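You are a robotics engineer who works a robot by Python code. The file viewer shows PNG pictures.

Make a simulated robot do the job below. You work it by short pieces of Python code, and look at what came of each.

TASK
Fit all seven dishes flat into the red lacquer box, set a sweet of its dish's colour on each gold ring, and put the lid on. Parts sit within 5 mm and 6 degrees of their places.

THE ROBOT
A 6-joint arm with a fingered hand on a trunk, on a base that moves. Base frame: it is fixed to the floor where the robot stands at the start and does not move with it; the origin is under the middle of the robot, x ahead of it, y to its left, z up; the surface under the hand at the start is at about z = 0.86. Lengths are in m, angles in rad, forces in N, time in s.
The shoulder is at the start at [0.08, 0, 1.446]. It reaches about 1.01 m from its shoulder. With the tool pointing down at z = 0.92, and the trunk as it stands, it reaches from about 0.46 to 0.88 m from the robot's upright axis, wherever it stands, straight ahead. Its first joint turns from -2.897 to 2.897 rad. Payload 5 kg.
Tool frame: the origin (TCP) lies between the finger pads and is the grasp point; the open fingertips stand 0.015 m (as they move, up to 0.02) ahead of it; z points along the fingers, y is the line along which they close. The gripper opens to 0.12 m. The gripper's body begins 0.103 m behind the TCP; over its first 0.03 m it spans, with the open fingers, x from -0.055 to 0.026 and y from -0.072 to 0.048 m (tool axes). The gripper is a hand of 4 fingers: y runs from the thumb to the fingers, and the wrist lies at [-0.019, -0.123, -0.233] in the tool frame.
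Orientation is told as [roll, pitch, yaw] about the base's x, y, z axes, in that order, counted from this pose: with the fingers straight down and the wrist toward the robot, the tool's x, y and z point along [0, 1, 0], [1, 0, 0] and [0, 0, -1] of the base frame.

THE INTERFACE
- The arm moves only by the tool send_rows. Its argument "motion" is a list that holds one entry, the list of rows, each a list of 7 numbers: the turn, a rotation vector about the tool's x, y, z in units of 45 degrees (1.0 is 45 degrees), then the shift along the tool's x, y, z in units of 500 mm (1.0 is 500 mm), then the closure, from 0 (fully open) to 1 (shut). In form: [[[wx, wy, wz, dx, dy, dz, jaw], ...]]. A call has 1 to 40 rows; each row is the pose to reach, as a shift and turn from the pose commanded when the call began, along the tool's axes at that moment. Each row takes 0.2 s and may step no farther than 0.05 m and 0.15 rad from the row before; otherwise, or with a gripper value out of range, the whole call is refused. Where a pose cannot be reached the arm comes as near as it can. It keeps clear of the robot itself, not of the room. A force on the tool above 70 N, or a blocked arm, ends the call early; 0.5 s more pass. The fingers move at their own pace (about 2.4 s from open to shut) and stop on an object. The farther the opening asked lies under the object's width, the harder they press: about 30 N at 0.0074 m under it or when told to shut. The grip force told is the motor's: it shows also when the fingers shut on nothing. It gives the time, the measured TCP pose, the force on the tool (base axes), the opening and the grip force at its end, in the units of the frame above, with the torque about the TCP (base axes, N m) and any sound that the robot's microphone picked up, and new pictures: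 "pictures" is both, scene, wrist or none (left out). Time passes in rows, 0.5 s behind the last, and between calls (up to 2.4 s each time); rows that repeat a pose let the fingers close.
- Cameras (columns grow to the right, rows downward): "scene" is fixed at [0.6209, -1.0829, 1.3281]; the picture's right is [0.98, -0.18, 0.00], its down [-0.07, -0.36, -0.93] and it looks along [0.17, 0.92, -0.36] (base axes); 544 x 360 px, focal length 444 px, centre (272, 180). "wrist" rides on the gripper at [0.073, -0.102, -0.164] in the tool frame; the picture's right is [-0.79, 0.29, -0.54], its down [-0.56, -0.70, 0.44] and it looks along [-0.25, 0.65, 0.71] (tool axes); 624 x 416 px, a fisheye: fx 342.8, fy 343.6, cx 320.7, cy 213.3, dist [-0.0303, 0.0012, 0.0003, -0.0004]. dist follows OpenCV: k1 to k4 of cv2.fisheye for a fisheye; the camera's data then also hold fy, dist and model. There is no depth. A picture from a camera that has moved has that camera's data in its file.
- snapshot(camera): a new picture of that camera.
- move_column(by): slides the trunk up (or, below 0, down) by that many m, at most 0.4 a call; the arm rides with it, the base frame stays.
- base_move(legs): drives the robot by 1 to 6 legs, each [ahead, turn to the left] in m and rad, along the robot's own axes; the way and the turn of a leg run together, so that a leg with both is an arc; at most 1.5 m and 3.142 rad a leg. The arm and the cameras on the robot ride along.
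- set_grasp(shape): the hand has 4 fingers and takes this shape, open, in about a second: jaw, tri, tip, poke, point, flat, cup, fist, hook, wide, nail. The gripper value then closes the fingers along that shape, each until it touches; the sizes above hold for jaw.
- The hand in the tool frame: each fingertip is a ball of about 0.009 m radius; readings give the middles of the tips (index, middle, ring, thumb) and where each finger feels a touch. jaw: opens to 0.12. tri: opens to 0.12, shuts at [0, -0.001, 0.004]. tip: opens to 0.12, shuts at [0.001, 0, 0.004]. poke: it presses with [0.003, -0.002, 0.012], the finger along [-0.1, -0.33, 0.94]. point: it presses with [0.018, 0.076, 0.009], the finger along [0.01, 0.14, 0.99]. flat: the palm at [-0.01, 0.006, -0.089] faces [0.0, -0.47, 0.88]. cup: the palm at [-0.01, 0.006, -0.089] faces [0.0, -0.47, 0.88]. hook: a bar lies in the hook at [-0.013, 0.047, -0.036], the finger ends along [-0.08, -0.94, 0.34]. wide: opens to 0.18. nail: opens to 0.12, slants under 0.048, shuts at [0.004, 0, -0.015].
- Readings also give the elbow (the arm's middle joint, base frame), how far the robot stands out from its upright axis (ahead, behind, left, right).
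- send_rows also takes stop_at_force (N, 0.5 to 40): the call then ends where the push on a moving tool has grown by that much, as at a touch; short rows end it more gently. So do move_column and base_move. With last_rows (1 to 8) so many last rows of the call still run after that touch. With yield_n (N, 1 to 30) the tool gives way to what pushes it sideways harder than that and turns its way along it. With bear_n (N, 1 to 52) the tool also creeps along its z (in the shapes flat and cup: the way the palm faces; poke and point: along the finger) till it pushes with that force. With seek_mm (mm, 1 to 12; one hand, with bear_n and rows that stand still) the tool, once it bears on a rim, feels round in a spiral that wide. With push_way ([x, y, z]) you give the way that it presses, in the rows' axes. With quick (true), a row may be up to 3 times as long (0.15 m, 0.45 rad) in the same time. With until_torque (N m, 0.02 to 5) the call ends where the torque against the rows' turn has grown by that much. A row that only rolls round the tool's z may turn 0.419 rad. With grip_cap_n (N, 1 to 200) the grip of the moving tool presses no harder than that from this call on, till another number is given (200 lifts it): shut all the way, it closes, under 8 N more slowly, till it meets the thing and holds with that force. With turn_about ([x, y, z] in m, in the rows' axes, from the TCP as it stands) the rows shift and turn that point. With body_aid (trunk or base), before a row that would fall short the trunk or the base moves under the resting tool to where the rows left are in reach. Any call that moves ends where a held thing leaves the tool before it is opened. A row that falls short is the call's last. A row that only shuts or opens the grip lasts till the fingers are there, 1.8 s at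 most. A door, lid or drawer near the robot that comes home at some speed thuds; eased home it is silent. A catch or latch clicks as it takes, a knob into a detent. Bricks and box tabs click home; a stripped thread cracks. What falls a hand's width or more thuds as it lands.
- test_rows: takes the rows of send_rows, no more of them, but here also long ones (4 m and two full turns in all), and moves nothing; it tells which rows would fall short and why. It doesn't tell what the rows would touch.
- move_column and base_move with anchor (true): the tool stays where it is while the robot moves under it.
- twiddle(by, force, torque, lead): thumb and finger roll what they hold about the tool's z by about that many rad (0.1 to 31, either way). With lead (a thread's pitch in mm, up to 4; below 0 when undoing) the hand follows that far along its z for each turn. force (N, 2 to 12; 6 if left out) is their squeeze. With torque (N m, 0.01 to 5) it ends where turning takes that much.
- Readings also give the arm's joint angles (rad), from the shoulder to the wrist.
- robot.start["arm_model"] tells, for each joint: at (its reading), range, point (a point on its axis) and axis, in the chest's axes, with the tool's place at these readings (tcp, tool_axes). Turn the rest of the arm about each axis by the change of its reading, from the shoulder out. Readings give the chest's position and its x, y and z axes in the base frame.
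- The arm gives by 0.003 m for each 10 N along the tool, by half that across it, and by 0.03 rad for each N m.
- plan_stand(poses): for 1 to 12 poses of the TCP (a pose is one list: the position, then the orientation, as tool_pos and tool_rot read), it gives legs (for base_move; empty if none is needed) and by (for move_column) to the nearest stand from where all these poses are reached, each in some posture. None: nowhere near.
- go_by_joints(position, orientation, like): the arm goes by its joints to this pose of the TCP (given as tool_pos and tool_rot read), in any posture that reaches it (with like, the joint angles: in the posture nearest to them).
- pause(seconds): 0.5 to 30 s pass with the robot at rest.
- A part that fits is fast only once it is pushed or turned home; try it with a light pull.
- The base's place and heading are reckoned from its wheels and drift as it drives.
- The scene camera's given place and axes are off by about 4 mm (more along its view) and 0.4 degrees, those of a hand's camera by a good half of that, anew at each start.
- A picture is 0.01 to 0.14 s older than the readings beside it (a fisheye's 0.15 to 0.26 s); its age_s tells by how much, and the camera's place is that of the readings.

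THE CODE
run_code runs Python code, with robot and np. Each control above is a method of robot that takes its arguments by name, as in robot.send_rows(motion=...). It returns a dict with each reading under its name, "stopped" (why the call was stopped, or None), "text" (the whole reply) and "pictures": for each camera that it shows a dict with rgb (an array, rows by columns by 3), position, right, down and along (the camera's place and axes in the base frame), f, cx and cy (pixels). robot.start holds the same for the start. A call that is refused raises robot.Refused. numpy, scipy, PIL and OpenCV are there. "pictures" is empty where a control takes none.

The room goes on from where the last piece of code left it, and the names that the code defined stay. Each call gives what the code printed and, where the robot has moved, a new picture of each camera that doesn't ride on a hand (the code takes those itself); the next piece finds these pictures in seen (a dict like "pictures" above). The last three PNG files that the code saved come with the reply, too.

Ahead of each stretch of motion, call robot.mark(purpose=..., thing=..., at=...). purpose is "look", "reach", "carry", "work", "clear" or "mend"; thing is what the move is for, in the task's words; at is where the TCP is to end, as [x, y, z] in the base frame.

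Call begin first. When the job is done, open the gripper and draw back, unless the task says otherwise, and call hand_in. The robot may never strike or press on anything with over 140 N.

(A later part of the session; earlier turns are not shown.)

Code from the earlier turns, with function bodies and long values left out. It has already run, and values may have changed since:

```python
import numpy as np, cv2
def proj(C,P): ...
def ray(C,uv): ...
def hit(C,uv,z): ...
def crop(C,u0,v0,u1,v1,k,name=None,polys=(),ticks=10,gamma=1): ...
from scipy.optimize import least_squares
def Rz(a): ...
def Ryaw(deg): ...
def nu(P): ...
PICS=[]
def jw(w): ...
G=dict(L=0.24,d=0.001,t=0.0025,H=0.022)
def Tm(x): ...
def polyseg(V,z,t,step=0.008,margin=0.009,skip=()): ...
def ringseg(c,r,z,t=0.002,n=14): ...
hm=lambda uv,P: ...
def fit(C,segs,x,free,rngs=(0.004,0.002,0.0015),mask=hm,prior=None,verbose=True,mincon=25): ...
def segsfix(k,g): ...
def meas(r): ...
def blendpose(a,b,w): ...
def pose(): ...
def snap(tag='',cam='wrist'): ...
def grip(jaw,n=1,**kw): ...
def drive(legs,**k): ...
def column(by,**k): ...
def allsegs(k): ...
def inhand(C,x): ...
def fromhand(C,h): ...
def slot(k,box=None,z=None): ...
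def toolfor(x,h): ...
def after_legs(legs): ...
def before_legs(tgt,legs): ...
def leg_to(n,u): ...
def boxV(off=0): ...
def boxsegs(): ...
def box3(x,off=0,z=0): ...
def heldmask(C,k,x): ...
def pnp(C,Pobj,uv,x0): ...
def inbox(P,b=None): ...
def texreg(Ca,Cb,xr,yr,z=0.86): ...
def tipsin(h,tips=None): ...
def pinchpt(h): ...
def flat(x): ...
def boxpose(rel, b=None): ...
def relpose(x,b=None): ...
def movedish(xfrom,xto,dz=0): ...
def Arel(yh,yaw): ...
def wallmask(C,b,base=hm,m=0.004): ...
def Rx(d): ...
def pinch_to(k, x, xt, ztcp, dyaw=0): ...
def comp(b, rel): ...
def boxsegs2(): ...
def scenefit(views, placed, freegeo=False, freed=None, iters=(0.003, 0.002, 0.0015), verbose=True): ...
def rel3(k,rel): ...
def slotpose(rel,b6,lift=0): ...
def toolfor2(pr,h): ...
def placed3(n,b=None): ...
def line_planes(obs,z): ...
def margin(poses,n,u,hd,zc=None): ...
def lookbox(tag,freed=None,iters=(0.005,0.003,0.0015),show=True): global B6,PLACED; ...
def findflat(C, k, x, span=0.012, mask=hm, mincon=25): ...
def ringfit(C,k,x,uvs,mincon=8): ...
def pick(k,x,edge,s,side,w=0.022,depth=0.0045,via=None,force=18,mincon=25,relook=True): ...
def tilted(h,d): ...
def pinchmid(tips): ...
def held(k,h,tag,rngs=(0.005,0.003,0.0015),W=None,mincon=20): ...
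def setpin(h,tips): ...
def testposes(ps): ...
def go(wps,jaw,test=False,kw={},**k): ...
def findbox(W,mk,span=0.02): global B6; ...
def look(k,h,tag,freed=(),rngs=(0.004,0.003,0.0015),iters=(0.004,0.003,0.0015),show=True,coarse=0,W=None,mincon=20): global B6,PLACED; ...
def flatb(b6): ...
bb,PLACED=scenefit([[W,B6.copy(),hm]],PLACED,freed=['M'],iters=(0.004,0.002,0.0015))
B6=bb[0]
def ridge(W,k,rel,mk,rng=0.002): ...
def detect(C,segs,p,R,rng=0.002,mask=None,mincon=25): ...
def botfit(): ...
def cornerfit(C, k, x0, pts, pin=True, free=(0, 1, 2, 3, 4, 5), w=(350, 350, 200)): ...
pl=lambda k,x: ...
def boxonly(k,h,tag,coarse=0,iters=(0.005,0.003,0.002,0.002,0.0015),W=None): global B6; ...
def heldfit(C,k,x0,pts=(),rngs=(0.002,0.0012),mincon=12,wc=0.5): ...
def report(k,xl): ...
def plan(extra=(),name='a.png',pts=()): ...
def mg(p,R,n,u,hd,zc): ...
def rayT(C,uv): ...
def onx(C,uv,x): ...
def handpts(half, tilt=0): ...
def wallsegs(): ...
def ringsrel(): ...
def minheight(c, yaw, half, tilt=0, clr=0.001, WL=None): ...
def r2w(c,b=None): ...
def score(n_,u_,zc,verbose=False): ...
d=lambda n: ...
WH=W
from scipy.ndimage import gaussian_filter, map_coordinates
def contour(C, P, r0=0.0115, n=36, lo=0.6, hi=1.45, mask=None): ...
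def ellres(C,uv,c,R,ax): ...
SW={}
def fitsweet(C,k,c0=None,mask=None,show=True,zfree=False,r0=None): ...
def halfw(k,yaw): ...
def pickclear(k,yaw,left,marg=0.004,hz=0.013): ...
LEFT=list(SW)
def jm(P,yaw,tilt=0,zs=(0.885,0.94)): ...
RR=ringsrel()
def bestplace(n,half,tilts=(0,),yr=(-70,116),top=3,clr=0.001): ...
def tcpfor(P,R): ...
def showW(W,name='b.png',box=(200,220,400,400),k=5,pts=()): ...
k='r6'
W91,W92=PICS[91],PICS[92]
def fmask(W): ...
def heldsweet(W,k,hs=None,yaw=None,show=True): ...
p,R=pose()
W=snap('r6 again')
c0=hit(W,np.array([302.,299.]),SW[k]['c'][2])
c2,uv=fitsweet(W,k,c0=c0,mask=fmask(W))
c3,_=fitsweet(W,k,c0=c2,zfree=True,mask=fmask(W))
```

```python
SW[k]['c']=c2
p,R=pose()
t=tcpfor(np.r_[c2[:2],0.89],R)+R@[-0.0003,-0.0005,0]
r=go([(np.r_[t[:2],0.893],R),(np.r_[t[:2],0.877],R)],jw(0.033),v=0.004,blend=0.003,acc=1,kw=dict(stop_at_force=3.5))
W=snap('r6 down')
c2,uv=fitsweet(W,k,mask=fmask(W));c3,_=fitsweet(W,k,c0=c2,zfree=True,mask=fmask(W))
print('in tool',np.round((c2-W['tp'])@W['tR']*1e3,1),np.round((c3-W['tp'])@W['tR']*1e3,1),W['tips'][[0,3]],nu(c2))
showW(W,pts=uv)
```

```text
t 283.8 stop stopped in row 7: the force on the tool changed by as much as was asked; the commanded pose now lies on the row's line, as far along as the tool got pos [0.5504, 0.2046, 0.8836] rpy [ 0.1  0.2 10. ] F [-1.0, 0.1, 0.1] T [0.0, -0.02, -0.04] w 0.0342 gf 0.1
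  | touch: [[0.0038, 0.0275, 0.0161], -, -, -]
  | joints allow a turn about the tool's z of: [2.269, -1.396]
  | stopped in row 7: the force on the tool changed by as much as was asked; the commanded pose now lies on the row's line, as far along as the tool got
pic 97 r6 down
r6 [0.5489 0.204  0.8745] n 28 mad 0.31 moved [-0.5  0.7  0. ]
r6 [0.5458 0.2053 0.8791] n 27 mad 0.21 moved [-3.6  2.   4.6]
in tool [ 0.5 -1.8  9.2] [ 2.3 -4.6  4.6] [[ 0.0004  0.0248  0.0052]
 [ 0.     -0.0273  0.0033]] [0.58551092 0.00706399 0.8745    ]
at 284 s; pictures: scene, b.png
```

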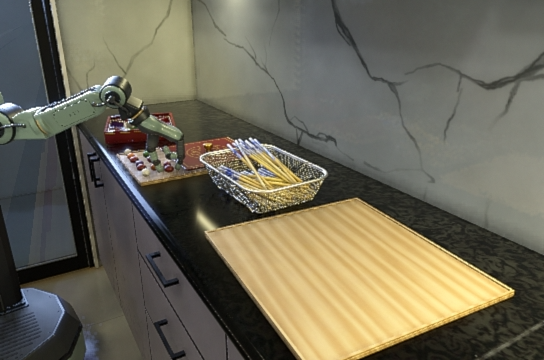

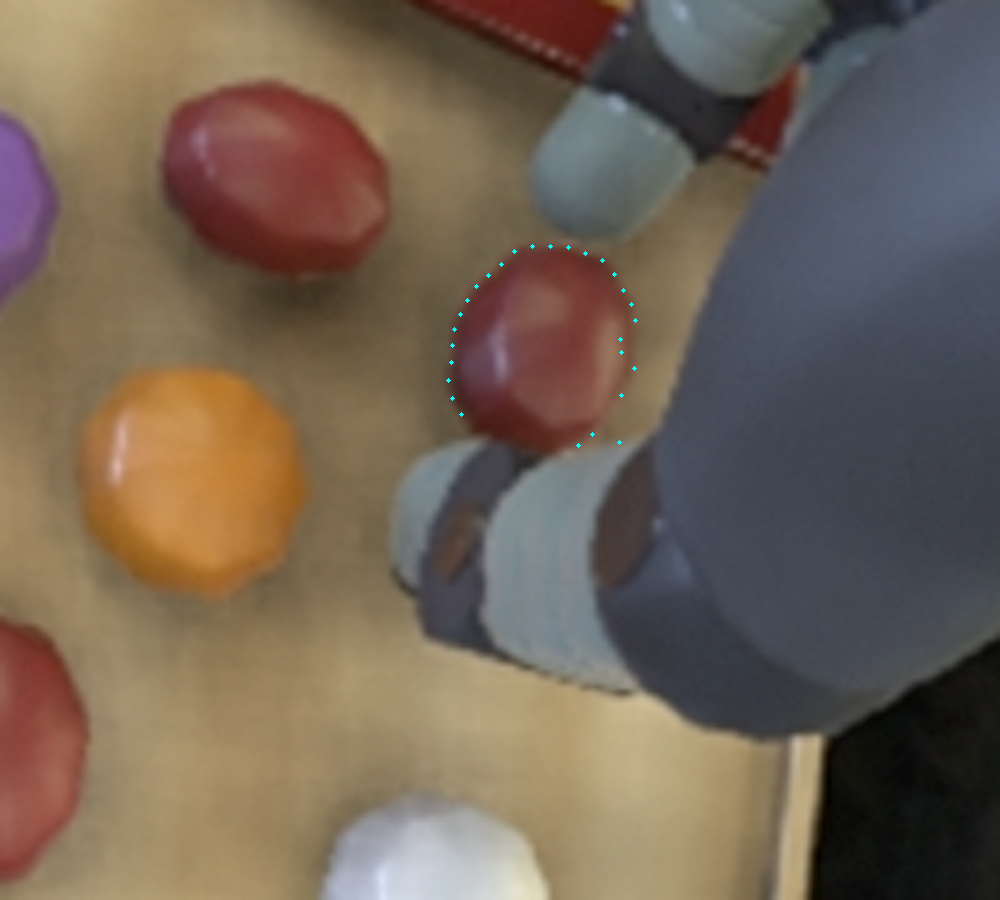

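```python
ZB=0.8675
for kk in SW: SW[kk]['c'][2]=ZB+SW[kk]['ax'][2]
p,R=pose()
R2=R@Rx(-1.5);piv=np.array([0,0.027,0.016])
go([(p+R@piv-R2@piv+R@[0,-0.0012,0.0003],R2)],jw(0.033),v=0.003,acc=1)
grip(1.0,1,grip_cap_n=2.5)
W=snap('gripped r6 b');h,uv=heldsweet(W,k);showW(W,'a.png',pts=uv)
```

```text
t 284.7 stop None pos [0.5493, 0.203, 0.8833] rpy [ 0.2 -1.3 10. ] F [0.7, 0.5, 3.1] T [0.0, 0.09, -0.02] w 0.0338 gf 0.1
  | touch: [-, -, -, [0.0051, -0.0302, 0.015]]
  | joints allow a turn about the tool's z of: [2.443, -1.396]
t 285.8 stop None pos [0.549, 0.2026, 0.8835] rpy [ 0.1 -1.3 10. ] F [-0.4, 0.2, 2.7] T [0.01, 0.06, -0.01] w 0.0224 gf 2.7
  | mean force: [-0.46, 0.65, 2.99]
  | touch: [[-0.0003, 0.0127, 0.0078], -, -, [0.003, -0.021, 0.0102]]
  | joints allow a turn about the tool's z of: [2.443, -1.396]
tips [[0.0011, 0.0192, 0.0054], [-0.0108, -0.0038, -0.0588], [-0.0325, -0.0075, -0.0692], [-0.0002, -0.0235, 0.0038]]
pic 98 gripped r6 b
held r6 [ 1.7 -2.1  2.8] n 19 mad 1.02 mid [ 0.5 -2.2  4.6]
at 286 s; pictures: scene, a.png
```

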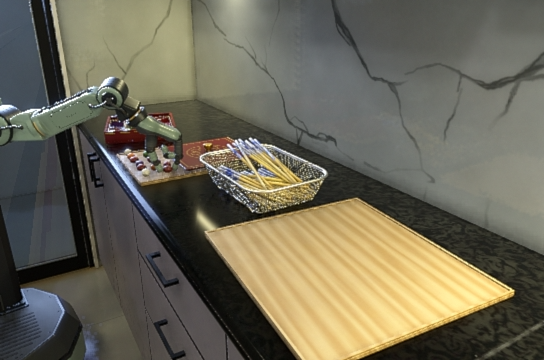

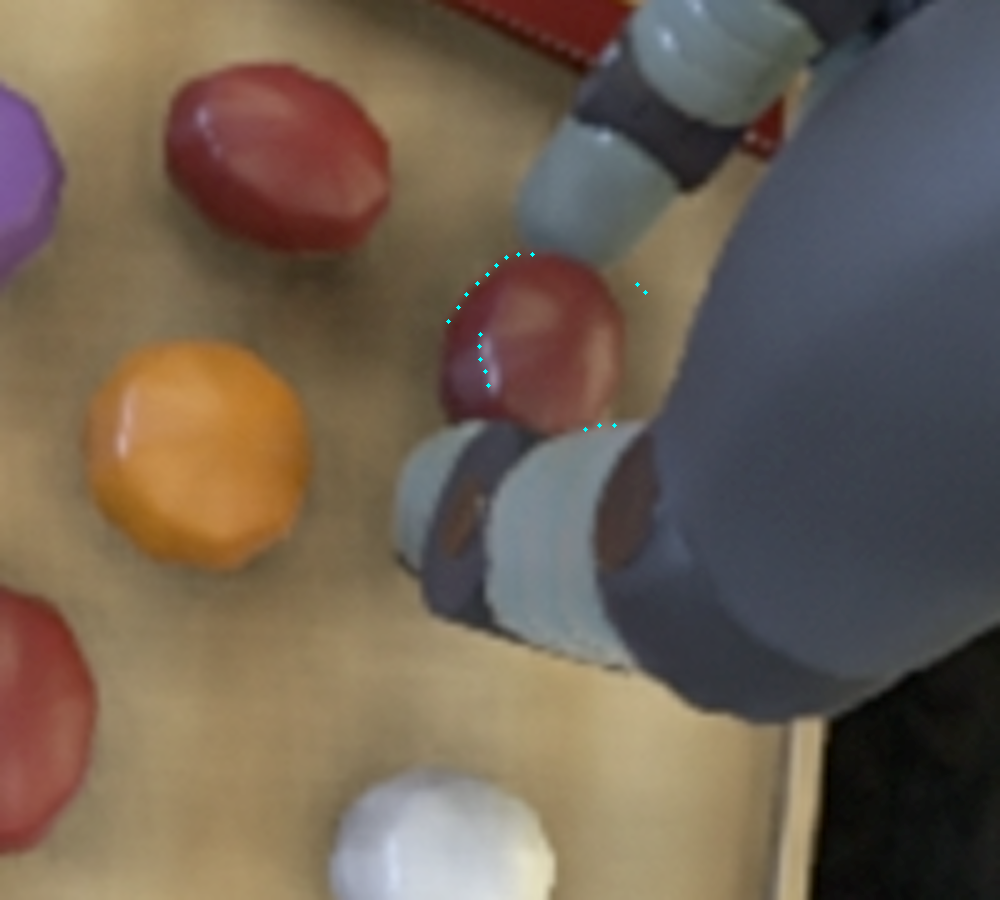

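```python
p,R=pose()
robot.mark(purpose='carry',thing='red sweet',at=[float(v) for v in np.r_[r2w(RR['A.0']),0.886]])
r=go([(p+[0,0,0.012],R)],1.0,v=0.004,acc=1)
print(r['fingertips'])
W=snap('lifted r6 b');showW(W)
```

```text
t 287.1 stop None pos [0.547, 0.2025, 0.8954] rpy [ 0.1 -1.4 10. ] F [0.0, -1.0, 0.4] T [0.03, 0.03, -0.02] w 0.022 gf 2.4
  | touch: [[-0.0002, 0.0126, 0.0085], -, -, [0.0006, -0.0165, 0.0066]]
  | joints allow a turn about the tool's z of: [2.443, -1.396]
[[0.0009, 0.0201, 0.0052], [-0.0111, -0.0045, -0.0606], [-0.0333, -0.0072, -0.0691], [-0.0002, -0.0235, 0.0038]]
pic 99 lifted r6 b
at 287 s; pictures: scene, b.png
```

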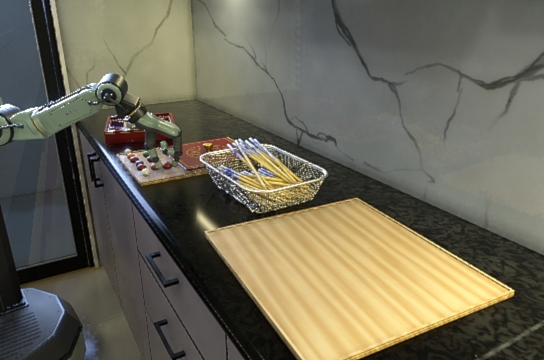

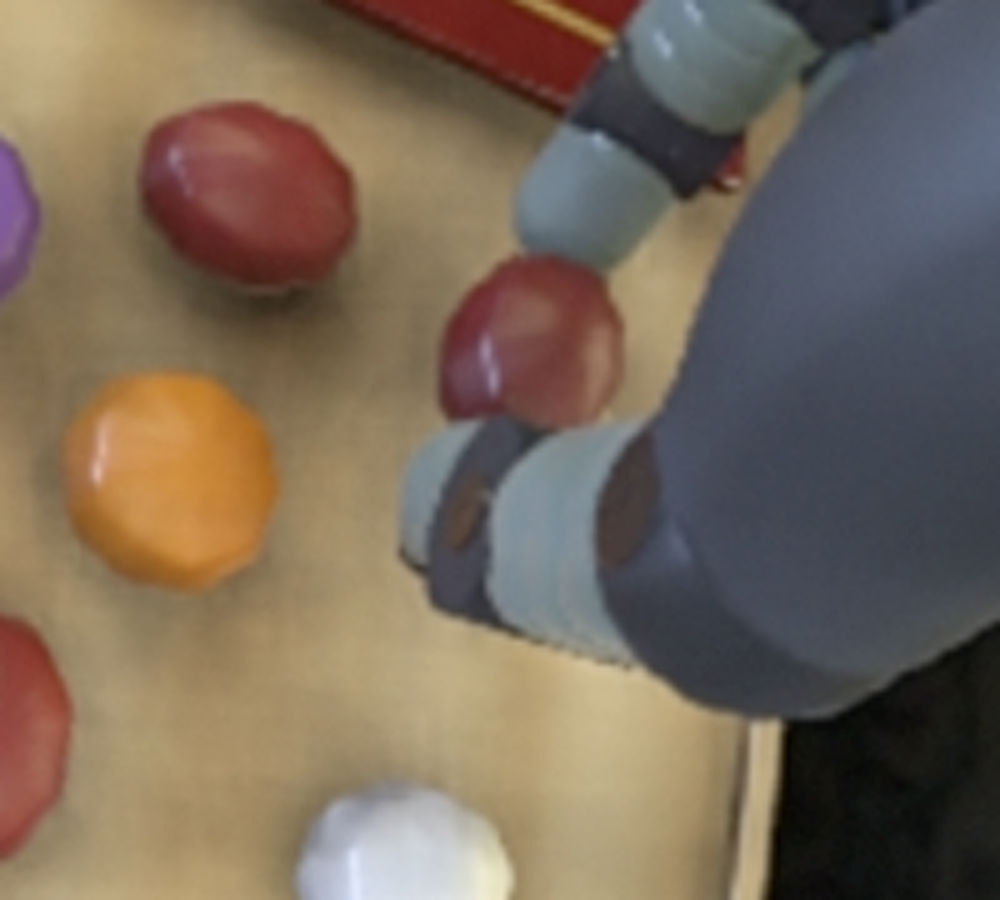

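```python
def contour(C,P,r0=0.0115,n=36,lo=0.6,hi=1.45,mask=None,wl=0.15):
    lab=cv2.cvtColor(np.ascontiguousarray(C['rgb']),cv2.COLOR_RGB2LAB).astype(float);lab=gaussian_filter(lab,(0.6,0.6,0))
    d=P-C['position'];d/=np.linalg.norm(d);e1=np.cross(d,[0,0,1.]) if abs(d[2])<0.999 else np.array([1.,0,0]);e1/=np.linalg.norm(e1);e2=np.cross(d,e1)
    rs=np.linspace(lo,hi,50)*r0;out=[]
    samp=lambda uv:np.stack([map_coordinates(lab[...,k],[uv[:,1],uv[:,0]],order=1) for k in range(3)],1)*[wl,1,1]
    an=np.linspace(0,2*np.pi,12,endpoint=False);ins=proj(C,P+0.45*r0*(np.outer(np.cos(an),e1)+np.outer(np.sin(an),e2)))
    ins=np.array([q for q in ins if mask is None or not mask(q,None)]);own=np.median(samp(ins),0)
    for a in np.linspace(0,2*np.pi,n,endpoint=False):
        Q=P+np.outer(rs,np.cos(a)*e1+np.sin(a)*e2);uv=proj(C,Q)
        if uv[:,0].min()<1 or uv[:,1].min()<1 or uv[:,0].max()>622 or uv[:,1].max()>414: continue
        v=samp(uv);g=np.linalg.norm(v[6:]-v[:-6],axis=1);dd=np.linalg.norm(v-own,axis=1);g=g*(dd[6:]>dd[:-6])*np.exp(-(dd[:-6]/30)**2)
        i=np.argmax(g)
        if i==0 or i==len(g)-1 or g[i]<2: continue
        g=np.linalg.norm(v[6:]-v[:-6],axis=1);near=np.abs(np.arange(len(g))-i)<=6
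        w=np.clip(g-0.6*g[near].max(),0,None)*near;t=(w*np.arange(len(g))).sum()/w.sum()+3
        q=np.array([np.interp(t,np.arange(50),uv[:,k]) for k in (0,1)])
        if mask is not None and mask(q,None): continue
        out.append(q)
    return np.array(out)
for i in (98,99):
    h,uv=heldsweet(PICS[i],k,hs=np.array([0.0,-0.002,0.009]))
W=snap('lifted r6 c');h,uv=heldsweet(W,k,hs=h);showW(W,pts=uv)
print(np.round(inbox(W['tp'],B6),3))
```

```text
held r6 [ 1.9 -4.1  7.5] n 31 mad 0.23 mid [ 0.5 -2.2  4.6]
held r6 [ 1.2 -3.3  9.3] n 32 mad 0.25 mid [ 0.4 -1.7  4.5]
pic 100 lifted r6 c
held r6 [ 1.3 -3.4  9.2] n 32 mad 0.29 mid [ 0.4 -1.7  4.5]
[ 0.077 -0.508 -0.01 ]
at 287 s; pictures: b.png
```

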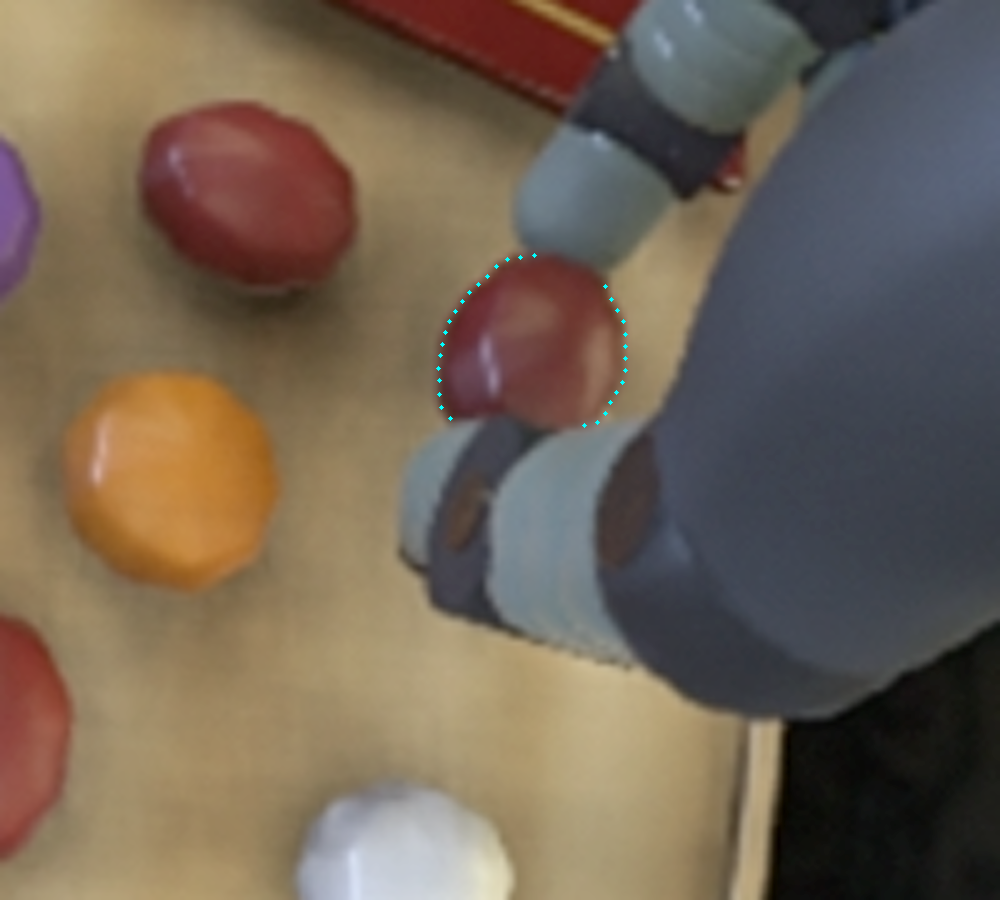

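```python
DONE={}   # ring -> sweet
def flo(b=None): return -G['dz']-G['D']
def ringw(n,b=None,h=0):
    p,R=Tm(B6 if b is None else b);return p+R@[RR[n][0],RR[n][1],flo()+h]
def boxmask(W,held=True):
    fm=fmask(W);pts=[ringw(n,h=0.01) for n in DONE]
    if held: pts.append(W['tp']+W['tR']@HS)
    cs=[P-W['position'] for P in pts]
    def m(uv,P=None):
        if hm(uv,P) or fm(uv): return True
        d=ray(W,np.array(uv,float));d=d/np.linalg.norm(d)
        return any(np.linalg.norm(c-d*(c@d))<0.016 for c in cs)
    return m
def boxlook(tag,held=True,coarse=0,W=None,iters=(0.005,0.003,0.002,0.0015)):
    global B6
    W=snap(tag) if W is None else W;mk=boxmask(W,held)
    if coarse: findbox(W,mk,coarse)
    bb,_=scenefit([[W,B6.copy(),mk]],PLACED,freed=[],iters=iters,verbose=False);B6=bb[0]
    print('box',np.round(B6[:3],4),np.round(np.degrees(B6[3:]),2));return W
def circ(n,b=None,r=None,h=0):
    r=G['rr'] if r is None else r;a=np.linspace(0,2*np.pi,24,endpoint=False);return ringw(n,b,h)+r*np.c_[np.cos(a),np.sin(a),0*a]
def showbox(W,name='b.png',box=(0,0,624,416),k=2): crop(W,*box,k,name,ticks=50,gamma=0.75,polys=[box3(B6)]+[circ(n) for n in RR])
HS=np.array([0.0008,-0.0024,0.008])
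ring='A.0';yb=20
Rp=Ryaw(yb+np.degrees(B6[3]));hv=ringw(ring,flatb(B6),0.048)-Rp@HS;print(hv)
p,R=pose()
wps=[(np.r_[p[:2],0.942],R),(np.r_[hv[:2],0.944],Rp),(hv,Rp)]
go(wps,1.0,v=0.035,blend=0.035,acc=3)
W=boxlook('over A.0',coarse=0.012);h,uv=heldsweet(W,k,hs=HS)
showbox(W)
```

```text
[0.46985495 0.79569832 0.92564791]
t 292.0 stop None pos [0.4701, 0.7968, 0.9238] rpy [ 0.1  0.  24.8] F [0.5, -0.1, 0.2] T [-0.01, -0.02, 0.01] w 0.0217 gf 2.4
  | touch: [[-0.0003, 0.0133, 0.0069], -, -, [-0.0011, -0.0161, 0.0068]]
  | joints allow a turn about the tool's z of: [1.047, -1.222]
pic 101 over A.0
coarse [3326.0424   -0.       -0.        0.    ]
box [0.4269 0.7026 0.9041] [ 5.1  -0.08  0.07]
held r6 [ 0.9 -2.2 10.7] n 30 mad 0.34 mid [ 0.4 -1.7  4.5]
at 292 s; pictures: scene, b.png
```

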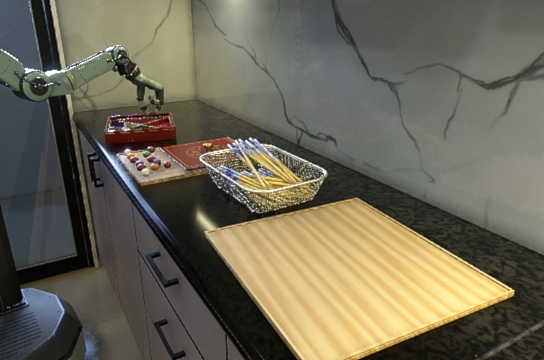

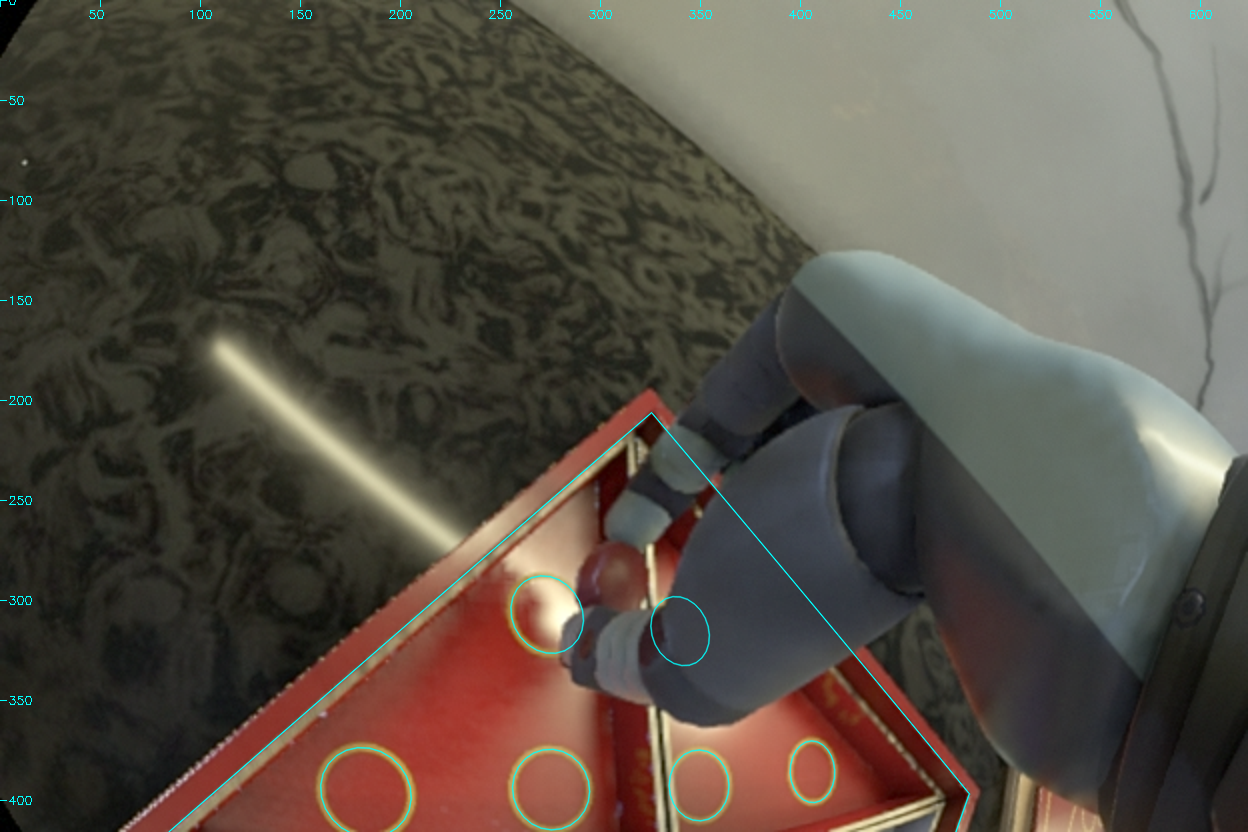

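```python
HS=np.array([0.0008,-0.0022,0.009])
Rp=Ryaw(yb+np.degrees(B6[3]));t=ringw(ring,B6,0.0095)-Rp@HS;print(t)
r=go([(t+[0,0,0.022],Rp),(t,Rp)],1.0,v=0.008,blend=0.008,acc=1.5,kw=dict(stop_at_force=3.5))
W=boxlook('down A.0');h,uv=heldsweet(W,k,hs=HS)
def offs(W,n,h): 
    d=inbox(W['tp']+W['tR']@h,B6);return np.r_[d[:2]-RR[n],d[2]-flo()]*1e3
print('offset',np.round(offs(W,ring,HS),1),np.round(offs(W,ring,h),1))
showbox(W,box=(200,200,420,380),k=5)
```

```text
[0.4693999  0.79595036 0.88704571]
t 294.0 stop None pos [0.469, 0.7977, 0.8894] rpy [ 0.1  0.2 25.3] F [-0.3, 0.1, 0.3] T [0.0, 0.02, 0.02] w 0.0217 gf 2.3
  | touch: [[-0.0006, 0.0127, 0.0079], -, -, [-0.0008, -0.016, 0.0064]]
  | joints allow a turn about the tool's z of: [0.873, -1.222]
pic 102 down A.0
box [0.427  0.7037 0.9024] [ 4.95 -0.18  0.14]
held r6 [ 2.8 -4.4  6.2] n 26 mad 0.40 mid [ 0.5 -2.2  4.6]
offset [-0.2 -0.4 12.4] [-3.   0.7 15.2]
at 294 s; pictures: scene, b.png
```

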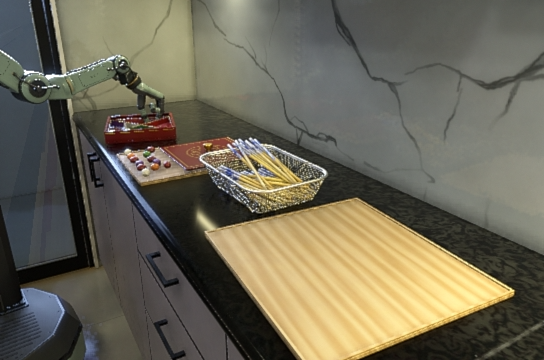

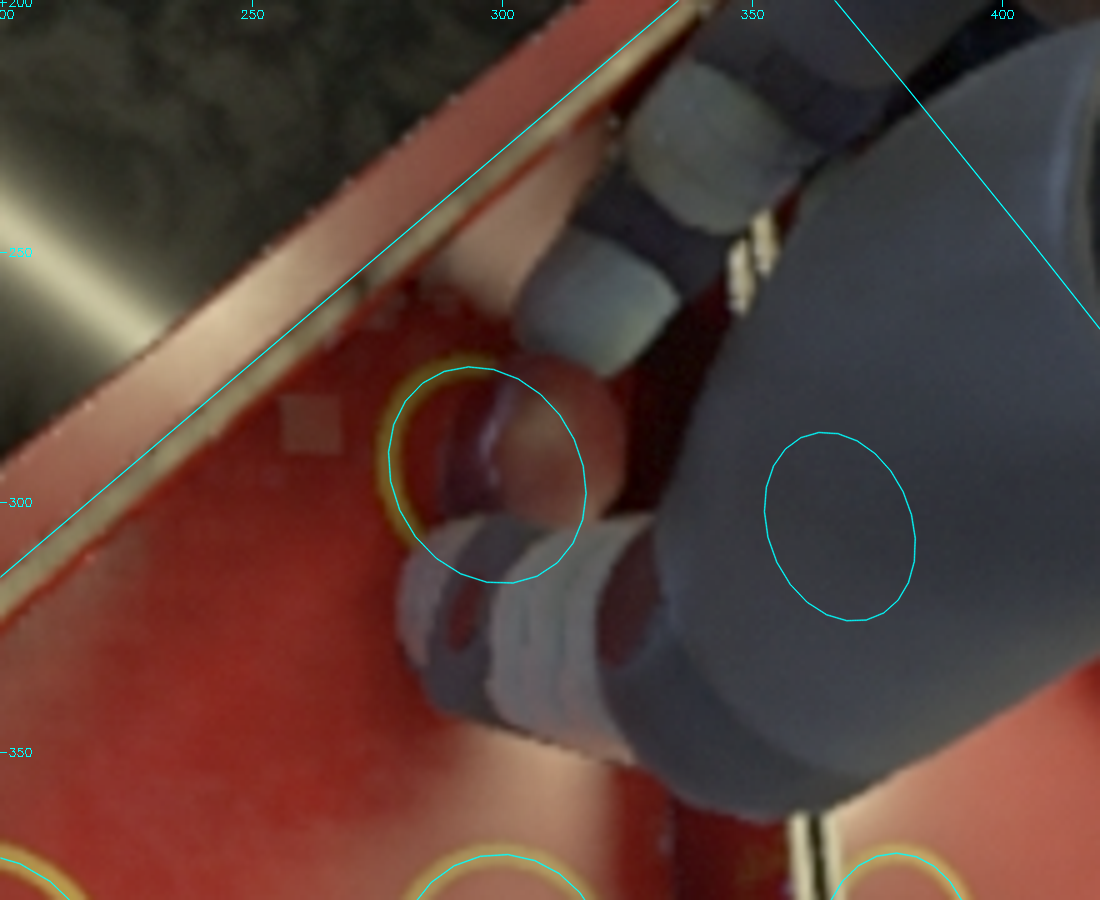

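```python
p,R=pose()
r=go([(p+R@[0.0007,0,0.0045],R)],1.0,v=0.003,acc=1,kw=dict(stop_at_force=3))
robot.mark(purpose='clear',thing='red sweet',at=[float(p[0]),float(p[1]),0.935])
grip(jw(0.031),1)
p,R=pose()
go([(np.r_[p[:2],0.932],R)],jw(0.031),v=0.015,acc=2)
DONE[ring]=k;LEFT.remove(k);SW[k]['yaw']=np.arctan2(*(R@SW[k]['Rh'])[1::-1,0])
W=boxlook('after A.0',held=False)
def check(W,n,show=True):
    k=DONE[n];SW[k]['c']=ringw(n,h=SW[k]['ax'][2]);c,uv=fitsweet(W,k,mask=fmask(W),show=False);d=inbox(c,B6)[:2]-RR[n]
    if show: print(n,k,'off mm',np.round(d*1e3,1),'n',len(uv))
    return d,uv
d,uv=check(W,ring);showW(W,box=(200,240,380,400),pts=list(uv)+list(proj(W,circ(ring))))
```

```text
t 295.1 stop stopped in row 3: the force on the tool changed by as much as was asked; the commanded pose now lies on the row's line, as far along as the tool got pos [0.4687, 0.7979, 0.8891] rpy [ 0.1  0.1 25.3] F [-0.6, -0.2, 2.5] T [0.01, -0.03, -0.01] w 0.0217 gf 2.0
  | touch: [[0.0004, 0.012, 0.0081], -, -, [-0.0005, -0.0161, 0.0073]]
  | joints allow a turn about the tool's z of: [0.873, -1.222]
  | stopped in row 3: the force on the tool changed by as much as was asked; the commanded pose now lies on the row's line, as far along as the tool got
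t 296.2 stop None pos [0.4698, 0.7958, 0.8885] rpy [ 0.1  0.1 25.3] F [0.6, -0.3, 0.2] T [0.03, -0.03, 0.01] w 0.0288 gf 0.0
  | mean force: [0.25, 0.17, 0.74]
  | touch: [[0.0041, 0.0275, 0.0156], -, -, -]
  | joints allow a turn about the tool's z of: [0.873, -1.222]
tips [[0.001, 0.0233, 0.0042], [-0.0111, -0.0045, -0.0606], [-0.0333, -0.0072, -0.0691], [-0.0003, -0.027, 0.0045]]
t 297.5 stop None pos [0.4703, 0.7965, 0.9295] rpy [ 0.1  0.1 25.3] F [-0.7, -0.1, 0.1] T [0.01, -0.03, 0.0] w 0.0282 gf 0.1
  | joints allow a turn about the tool's z of: [1.047, -1.222]
pic 103 after A.0
box [0.4269 0.7054 0.9089] [ 5.04 -0.27  0.37]
A.0 r6 off mm [-3.5  0.3] n 26
at 298 s; pictures: scene, b.png
```

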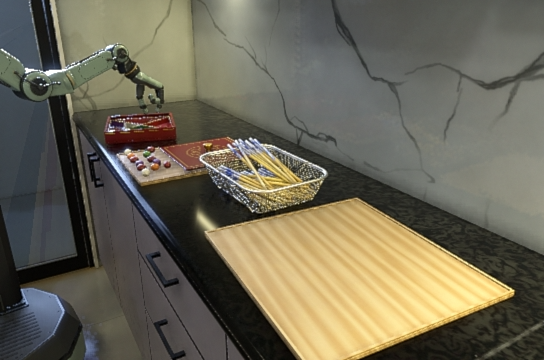

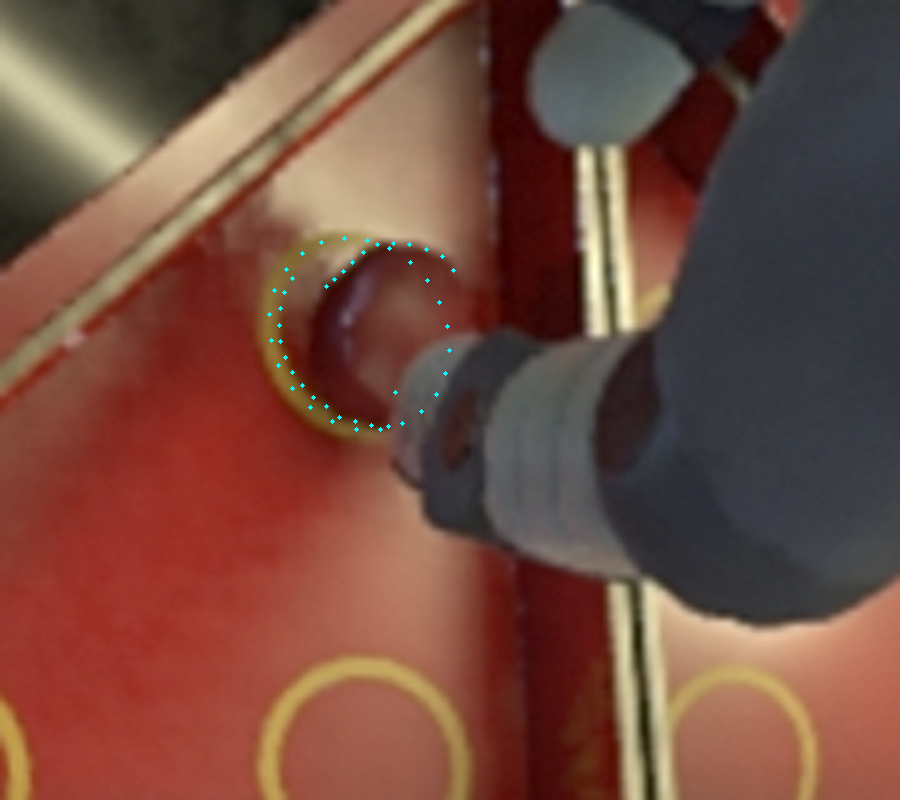

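```python
def silh(C,c,Rs,ax,n=32):
    o=(C['position']-c)@Rs/ax;d=np.linalg.norm(o);m=o/d**2;rr=np.sqrt(1-1/d**2);e1=np.cross(o,[0.3,0.5,0.1]);e1/=np.linalg.norm(e1);e2=np.cross(o/d,e1)
    a=np.linspace(0,2*np.pi,n,endpoint=False);return c+((m+rr*(np.outer(np.cos(a),e1)+np.outer(np.sin(a),e2)))*ax)@Rs.T
for i in (101,102,103):
    Wi=PICS[i];mk=boxmask(Wi,i<103)
    bb,_=scenefit([[Wi,B6.copy(),mk]],PLACED,freed=[],iters=(0.004,0.003,0.002,0.002,0.0015,0.0015),verbose=False);print(i,np.round(bb[0][:3],4),np.round(np.degrees(bb[0][3:]),2),Wi['tp'],Wi['raw'][0])
s=SW[k];crop(W,220,260,340,360,9,'a.png',ticks=10,gamma=0.7,polys=[circ(ring),silh(W,ringw(ring,h=s['ax'][2]),Rz(s['yaw']),s['ax'])])
```

```text
101 [0.4269 0.7027 0.9042] [ 5.08 -0.22  0.2 ] [0.47033298 0.79531453 0.92391044] [0.47069156 0.79418267 0.92322932]
102 [0.427  0.7037 0.9024] [ 4.95 -0.21  0.18] [0.46956379 0.79648456 0.88804215] [0.4704627  0.79651405 0.88896096]
103 [0.4269 0.7054 0.9088] [ 5.05 -0.32  0.35] [0.46970986 0.79716524 0.93101499] [0.47138775 0.79616848 0.93027079]
at 298 s; pictures: a.png
```

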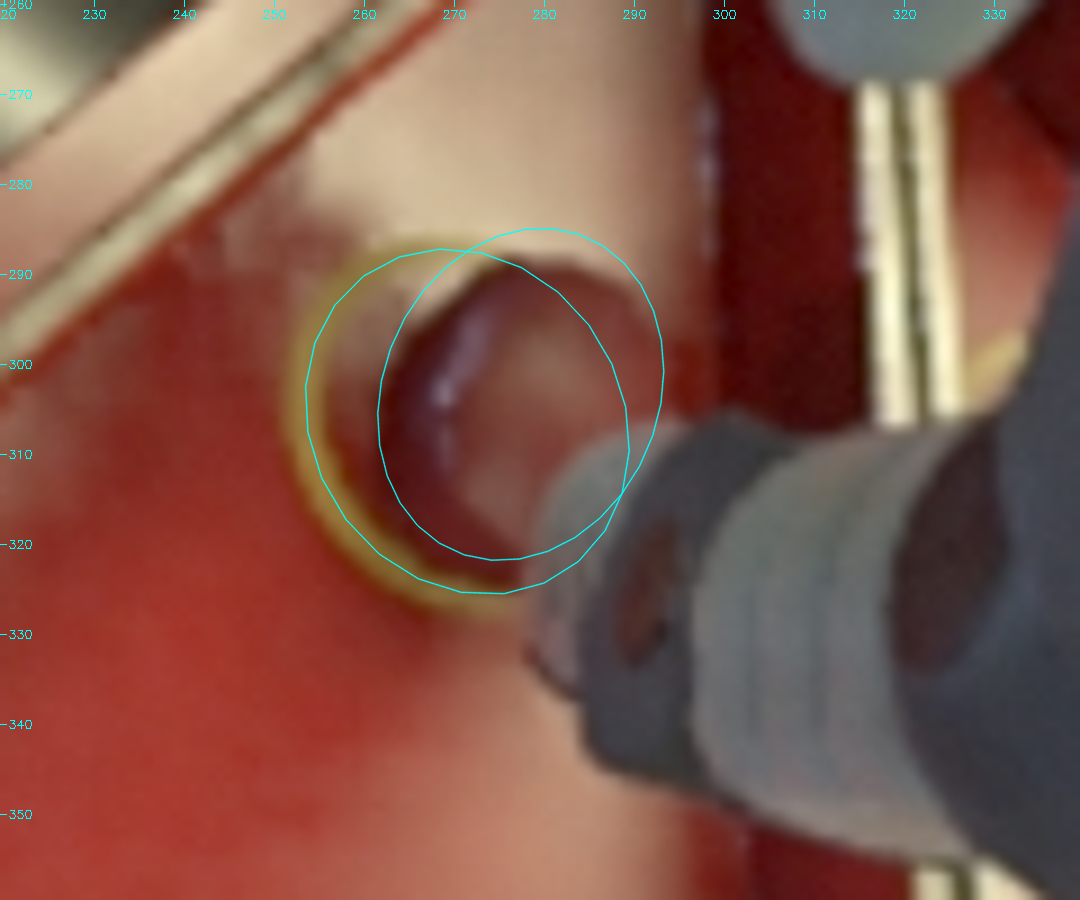

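```python
def handpts(half,tilt=0):
    I=np.array([[0.001,half,0.0049],[0.002,half+0.011,-0.004],[0.004,half+0.0245,-0.031]]);T=np.array([[0,-half,0.0035],[0,-half-0.009,-0.0075],[0,-half-0.018,-0.044]])
    P=[];r=[]
    for K,rr in((I,(0.009,0.0098,0.0108)),(T,(0.009,0.010,0.012))):
        for j in (0,1):
            for t in np.linspace(0,1,6): P.append(K[j]*(1-t)+K[j+1]*t);r.append(rr[j]*(1-t)+rr[j+1]*t)
    for x in (-0.003,0.0035):
        P+=[[x,half+0.002,0.015],[x,-half-0.003,0.0143]];r+=[0.001,0.001]
    return np.array(P),np.array(r)
def pickclear(k,yaw,left,marg=0.003,hz=0.0122):
    P,r=handpts(halfw(k,yaw)+0.009+marg);Q=(P-[0,0,0.004])@Ryaw(yaw).T+np.r_[SW[k]['c'][:2],ZB+hz];cl=0.02
    for j in left:
        if j==k: continue
        s=SW[j];D=(Q-s['c'])@Rz(s['yaw']);n=np.linalg.norm(D,axis=1);rad=np.linalg.norm(D/n[:,None]*s['ax'],axis=1)
        cl=min(cl,np.min(n-rad-r))
    N=nu(Q);cl=min(cl,np.min(np.hypot(np.maximum(0.6225-N[:,0],0),np.maximum(N[:,2]-0.878,0))-r))
    return cl
# board rim in the hover picture
print([np.round(nu(hit(WH,np.array(uv,float),0.8705)),3) for uv in [(38,121),(165,90),(100,305),(230,397)]])
ys=list(range(-60,81,10));print('     ',ys)
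left=list(LEFT)
for it in range(12):
    sc={kk:[pickclear(kk,y,left) for y in ys] for kk in left}
    if it==0:
        for kk in left: print(kk.ljust(3),round(np.degrees(SW[kk]['yaw'])),[int(round(v*1e3)) for v in sc[kk]])
    kk=max(left,key=lambda j:max(sc[j]));left.remove(kk)
WL=wallsegs();Bw=np.r_[0.427,0.7035,0.905,np.radians(5.05)]
for n in RR:
    if n in DONE: continue
    half={'A':0.0245,'B':0.0245,'M':0.0228,'P':0.0225,'S':0.022,'Q':0.0225}[n[0]]
    f_=lambda L:[(float(a),b,c,d) for a,b,c,d in L]
    print(n,f_(bestplace(n,half)),'|',f_(bestplace(n,half,tilts=(-6,),top=2)), '| short', f_(bestplace(n,0.0215,top=2)) if n[0] in 'AB' else '')
```

```text
[array([0.487, 0.246, 0.87 ]), array([0.629, 0.247, 0.87 ]), array([0.489, 0.066, 0.87 ]), array([ 0.54 , -0.041,  0.87 ])]
      [-60, -50, -40, -30, -20, -10, 0, 10, 20, 30, 40, 50, 60, 70, 80]
w1  0 [-5, -1, 4, 9, 14, 18, 18, 17, 18, 20, 20, 16, 12, 8, 4]
o1  0 [-6, -3, 2, 7, 3, -2, -5, -5, -2, 2, 8, 13, 11, 6, 0]
r1  21 [-4, -2, 2, 4, -1, -4, -3, 0, 6, 6, 3, 1, 3, 4, -1]
p1  0 [-9, -5, -1, 4, 2, -2, -3, -2, 1, 4, 1, -1, 0, -2, -5]
r2  20 [-9, -5, -1, -4, -8, -11, -11, -9, -4, 1, 0, 2, 2, -3, -8]
w2  0 [4, 7, 11, 15, 20, 20, 20, 20, 14, 9, 4, 1, -1, 0, 3]
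r3  24 [16, 11, 6, 2, 0, -2, -4, -5, -5, -5, -4, -2, 1, 2, 1]
g   0 [2, 6, 11, 11, 7, 3, 0, -1, 1, 3, 8, 6, 3, 0, -1]
r4  8 [-9, -5, -1, 4, 3, 0, 0, 3, 7, 6, 2, 1, 2, 5, 5]
p2  0 [-4, -8, -10, -8, -5, 0, 0, 1, 3, 6, 5, 2, -2, -6, -8]
o2  0 [3, 6, 1, -3, -6, -9, -9, -9, -10, -8, -5, -1, -6, -10, -12]
r5  110 [-4, -7, -9, -7, -4, -1, -4, -7, -8, -7, -4, 0, 2, 5, 9]
A.1 [(23.7, 90.0, 0, 0.45), (24.9, 2.5, 0, 0.51), (30.3, -17.5, 0, 0.4)] | [(24.6, -5.0, -6, 0.54), (26.9, 90.0, -6, 0.49)] | short [(20.7, 90.0, 0, 0.45), (21.8, 2.5, 0, 0.51)]
A.2 [(12.0, -20.0, 0, 0.33), (26.4, 0.0, 0, 0.45), (29.5, -40.0, 0, 0.2)] | [(14.1, -20.0, -6, 0.37), (29.1, 0.0, -6, 0.52)] | short [(12.0, -20.0, 0, 0.33), (21.6, -40.0, 0, 0.2)]
B.0 [(21.1, -62.5, 0, 0.26), (24.0, 95.0, 0, 0.33), (34.2, 75.0, 0, 0.54)] | [(22.7, -57.5, -6, 0.33), (27.1, 95.0, -6, 0.28)] | short [(16.6, -62.5, 0, 0.26), (21.0, 95.0, 0, 0.33)]
B.1 [(23.8, 0.0, 0, 0.54), (26.0, 85.0, 0, 0.48), (30.7, 105.0, 0, 0.41)] | [(25.7, 95.0, -6, 0.46), (27.0, 0.0, -6, 0.62)] | short [(20.8, 0.0, 0, 0.54), (23.6, 85.0, 0, 0.48)]
B.2 [(12.0, 60.0, 0, 0.74), (25.3, 80.0, 0, 0.35), (36.6, 40.0, 0, 0.77)] | [(14.1, 57.5, -6, 0.81), (20.6, 77.5, -6, 0.58)] | short [(12.0, 57.5, 0, 0.75), (22.4, 77.5, 0, 0.46)]
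M.0 [(19.0, 105.0, 0, 0.07), (28.9, 85.0, 0, 0.21), (34.8, 65.0, 0, 0.32)] | [(14.4, 105.0, -6, 0.11), (26.4, 85.0, -6, 0.27)] | short 
M.1 [(18.6, -22.5, 0, 0.21), (28.2, -2.5, 0, 0.34), (34.4, 17.5, 0, 0.41)] | [(14.1, -22.5, -6, 0.28), (25.4, -2.5, -6, 0.44)] | short 
P.0 [(17.9, 112.5, 0, 0.22), (30.4, 92.5, 0, 0.34), (32.5, -45.0, 0, 0.05)] | [(13.9, 112.5, -6, 0.25), (31.6, 92.5, -6, 0.39)] | short 
P.1 [(16.7, 112.5, 0, 0.14), (33.2, 45.0, 0, 0.46), (33.5, 92.5, 0, 0.26)] | [(17.8, 115.0, -6, 0.15), (31.0, 95.0, -6, 0.3)] | short 
S1.0 [(33.5, 0.0, 0, 0.52), (34.2, -20.0, 0, 0.42), (34.9, 20.0, 0, 0.57)] | [(31.9, 0.0, -6, 0.62), (32.3, 20.0, -6, 0.67)] | short 
S2.0 [(30.6, 87.5, 0, 0.34), (34.1, 0.0, 0, 0.41), (34.2, 110.0, 0, 0.21)] | [(31.8, 87.5, -6, 0.39), (32.1, 45.0, -6, 0.61)] | short 
Q.0 [(12.0, -7.5, 0, 0.4), (12.0, 80.0, 0, 0.34), (16.6, 100.0, 0, 0.23)] | [(13.9, -12.5, -6, 0.45), (13.9, 7.5, -6, 0.57)] | short
at 298 s; pictures: none, as the robot has not moved
```

```python
zl=0.8782
Pc=np.array([hit(W92,np.array(uv,float),zl) for uv in [(33.5,104.5),(57,97.5),(360.5,80.5),(368.5,83)]]);print(np.round(nu(Pc),4))
print('gold diag',np.linalg.norm(Pc[1]-Pc[2])/2**.5,'outer',np.linalg.norm(Pc[0]-Pc[3])/2**.5)
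cl=(Pc[1]+Pc[2])/2;print(cl,nu(cl))
print([round(float(np.linalg.norm((hit(W92,np.array(uv,float),zl)-cl)[:2])),4) for uv in [(167.5,65),(270,142.5),(317,108),(222,29.5)]])
for uv in [(229,45.5),(202.5,54),(200.5,80),(229,107),(268.5,116.5),(290.5,103),(286,77.5)]:
    d=hit(W92,np.array(uv,float),zl)-cl;print(round(float(np.linalg.norm(d)),4),round(float(np.degrees(np.arctan2(d[1],d[0]))),1))
crop(W92,200,20,320,110,8,'a.png',ticks=10,gamma=0.7)
```

```text
[[ 0.6221  0.2264  0.8782]
 [ 0.6361  0.2151  0.8782]
 [ 0.8619 -0.0091  0.8782]
 [ 0.8688 -0.0207  0.8782]]
gold diag 0.22497781147667076 outer 0.2468981225292248
[0.67043751 0.34943195 0.8782    ] [0.74898902 0.10297858 0.8782    ]
[0.0706, 0.0706, 0.071, 0.0704]
0.0444 64.6
0.045 110.0
0.045 155.9
0.0448 -159.8
0.045 -115.3
0.0447 -71.3
0.0443 -25.4
at 298 s; pictures: a.png
```

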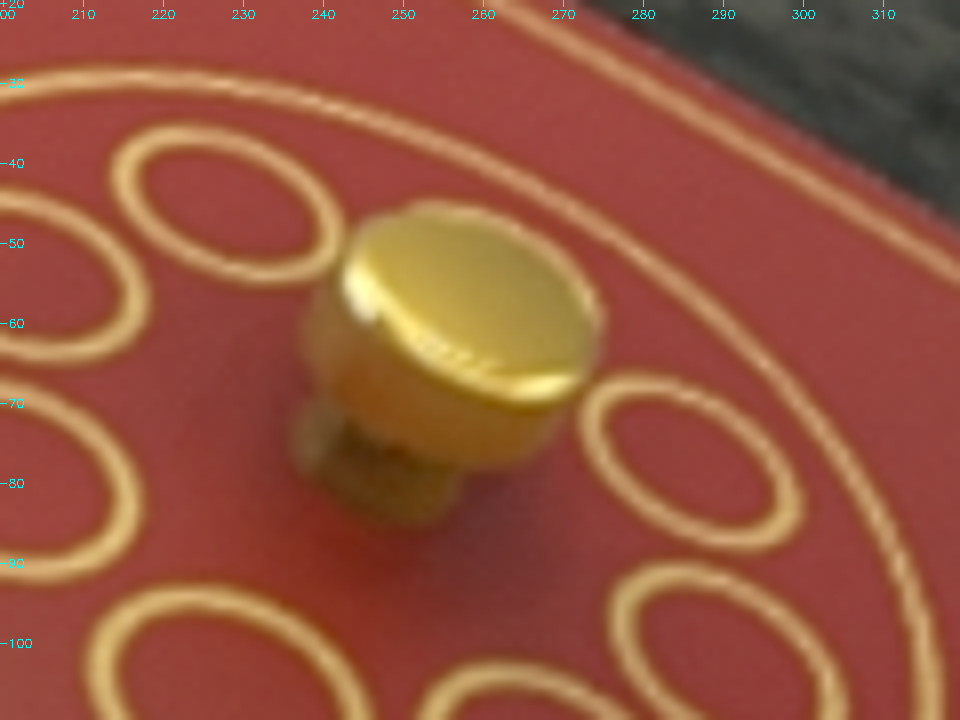

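```python
LG=dict(g=0.1125,R=0.0706,c=0.0448,r=0.0145)
def lidsegs(L=None):
    L=L or LG
    V=np.array([[-1,-1],[1,-1],[1,1],[-1,1]])*L['g'];s=polyseg(V,0,0.003,step=0.012,margin=0.008)
    s+=[t[:5]+(4,) for t in ringseg((0,0),L['R'],0,t=0.002,n=32)]
    for a in np.arange(8)*np.pi/4: s+=[t[:5]+(5,) for t in ringseg((L['c']*np.cos(a),L['c']*np.sin(a)),L['r'],0,t=0.002,n=8)]
    return s
def lidmask(W,x):
    fm=fmask(W);kn=[np.r_[x[:2],x[2]+h]-W['position'] for h in (0.008,0.02)]
    def m(uv,P=None):
        if hm(uv,P) or fm(uv): return True
        d=ray(W,np.array(uv,float));d=d/np.linalg.norm(d);return any(np.linalg.norm(c-d*(c@d))<0.019 for c in kn)
    return m
XL=np.r_[cl[:2],zl,np.radians(19.7),0,0]
def lidfit(W,x0=None,rngs=(0.005,0.003,0.002),verbose=True,tiltw=60):
    x0=XL if x0 is None else x0
    return fit(W,lidsegs(),x0,[0,1,2,3,4,5],rngs=rngs,mask=lidmask(W,x0),mincon=15,verbose=verbose,prior=lambda x:np.r_[(x[4:6]-x0[4:6])*tiltw])
x92,o=lidfit(W92)
LF={}
for i in (89,91,93,96,97,98,99):
    print(i,np.round(PICS[i]['tp'],4),end=' ');LF[i]=lidfit(PICS[i],x92)[0]
```

```text
[0.6703 0.3499 0.8783] [20.01  0.03  0.18] n 141 mad px 0.35 edges mm {0: (13, 0.1), 1: (14, 0.2), 2: (13, 0.19), 3: (17, 0.12), 4: (31, -0.51), 5: (53, -1.21)}
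89 [0.5635 0.2034 0.9659] [0.668  0.3457 0.8796] [20.01  0.21  0.54] n 106 mad px 0.19 edges mm {1: (10, 0.2), 2: (18, 0.11), 3: (17, 0.15), 4: (23, -0.43), 5: (38, -0.93)}
91 [0.5541 0.2068 0.9125] [0.6719 0.3479 0.8784] [19.62 -0.05  0.03] n 149 mad px 0.36 edges mm {0: (14, 0.09), 1: (17, 0.22), 2: (17, 0.09), 3: (17, 0.11), 4: (32, -0.59), 5: (52, -1.21)}
93 [0.5509 0.2083 0.8846] [0.6712 0.3491 0.8773] [2.008e+01 1.000e-02 1.000e-01] n 137 mad px 0.42 edges mm {0: (13, 0.1), 1: (13, 0.2), 2: (12, 0.15), 3: (16, 0.12), 4: (30, -0.54), 5: (53, -1.2)}
96 [0.5513 0.208  0.8981] [0.6717 0.3485 0.8777] [20.05 -0.03  0.15] n 142 mad px 0.43 edges mm {0: (13, 0.1), 1: (15, 0.18), 2: (14, 0.15), 3: (17, 0.17), 4: (31, -0.51), 5: (52, -1.21)}
97 [0.5507 0.2038 0.8837] [0.671  0.3494 0.8781] [20.01 -0.11  0.2 ] n 136 mad px 0.38 edges mm {0: (14, 0.1), 1: (12, 0.29), 2: (11, 0.22), 3: (17, 0.13), 4: (30, -0.5), 5: (52, -1.2)}
98 [0.5492 0.2032 0.8833] [0.6723 0.35   0.8777] [20.08  0.    0.06] n 138 mad px 0.45 edges mm {0: (14, 0.09), 1: (13, 0.16), 2: (12, 0.17), 3: (17, 0.19), 4: (29, -0.59), 5: (53, -1.21)}
99 [0.5483 0.2026 0.8953] [0.6708 0.3487 0.8798] [20.08  0.04  0.19] n 144 mad px 0.35 edges mm {0: (15, 0.1), 1: (15, 0.17), 2: (14, 0.11), 3: (17, 0.11), 4: (31, -0.5), 5: (52, -1.21)}
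at 298 s; pictures: none, as the robot has not moved
```

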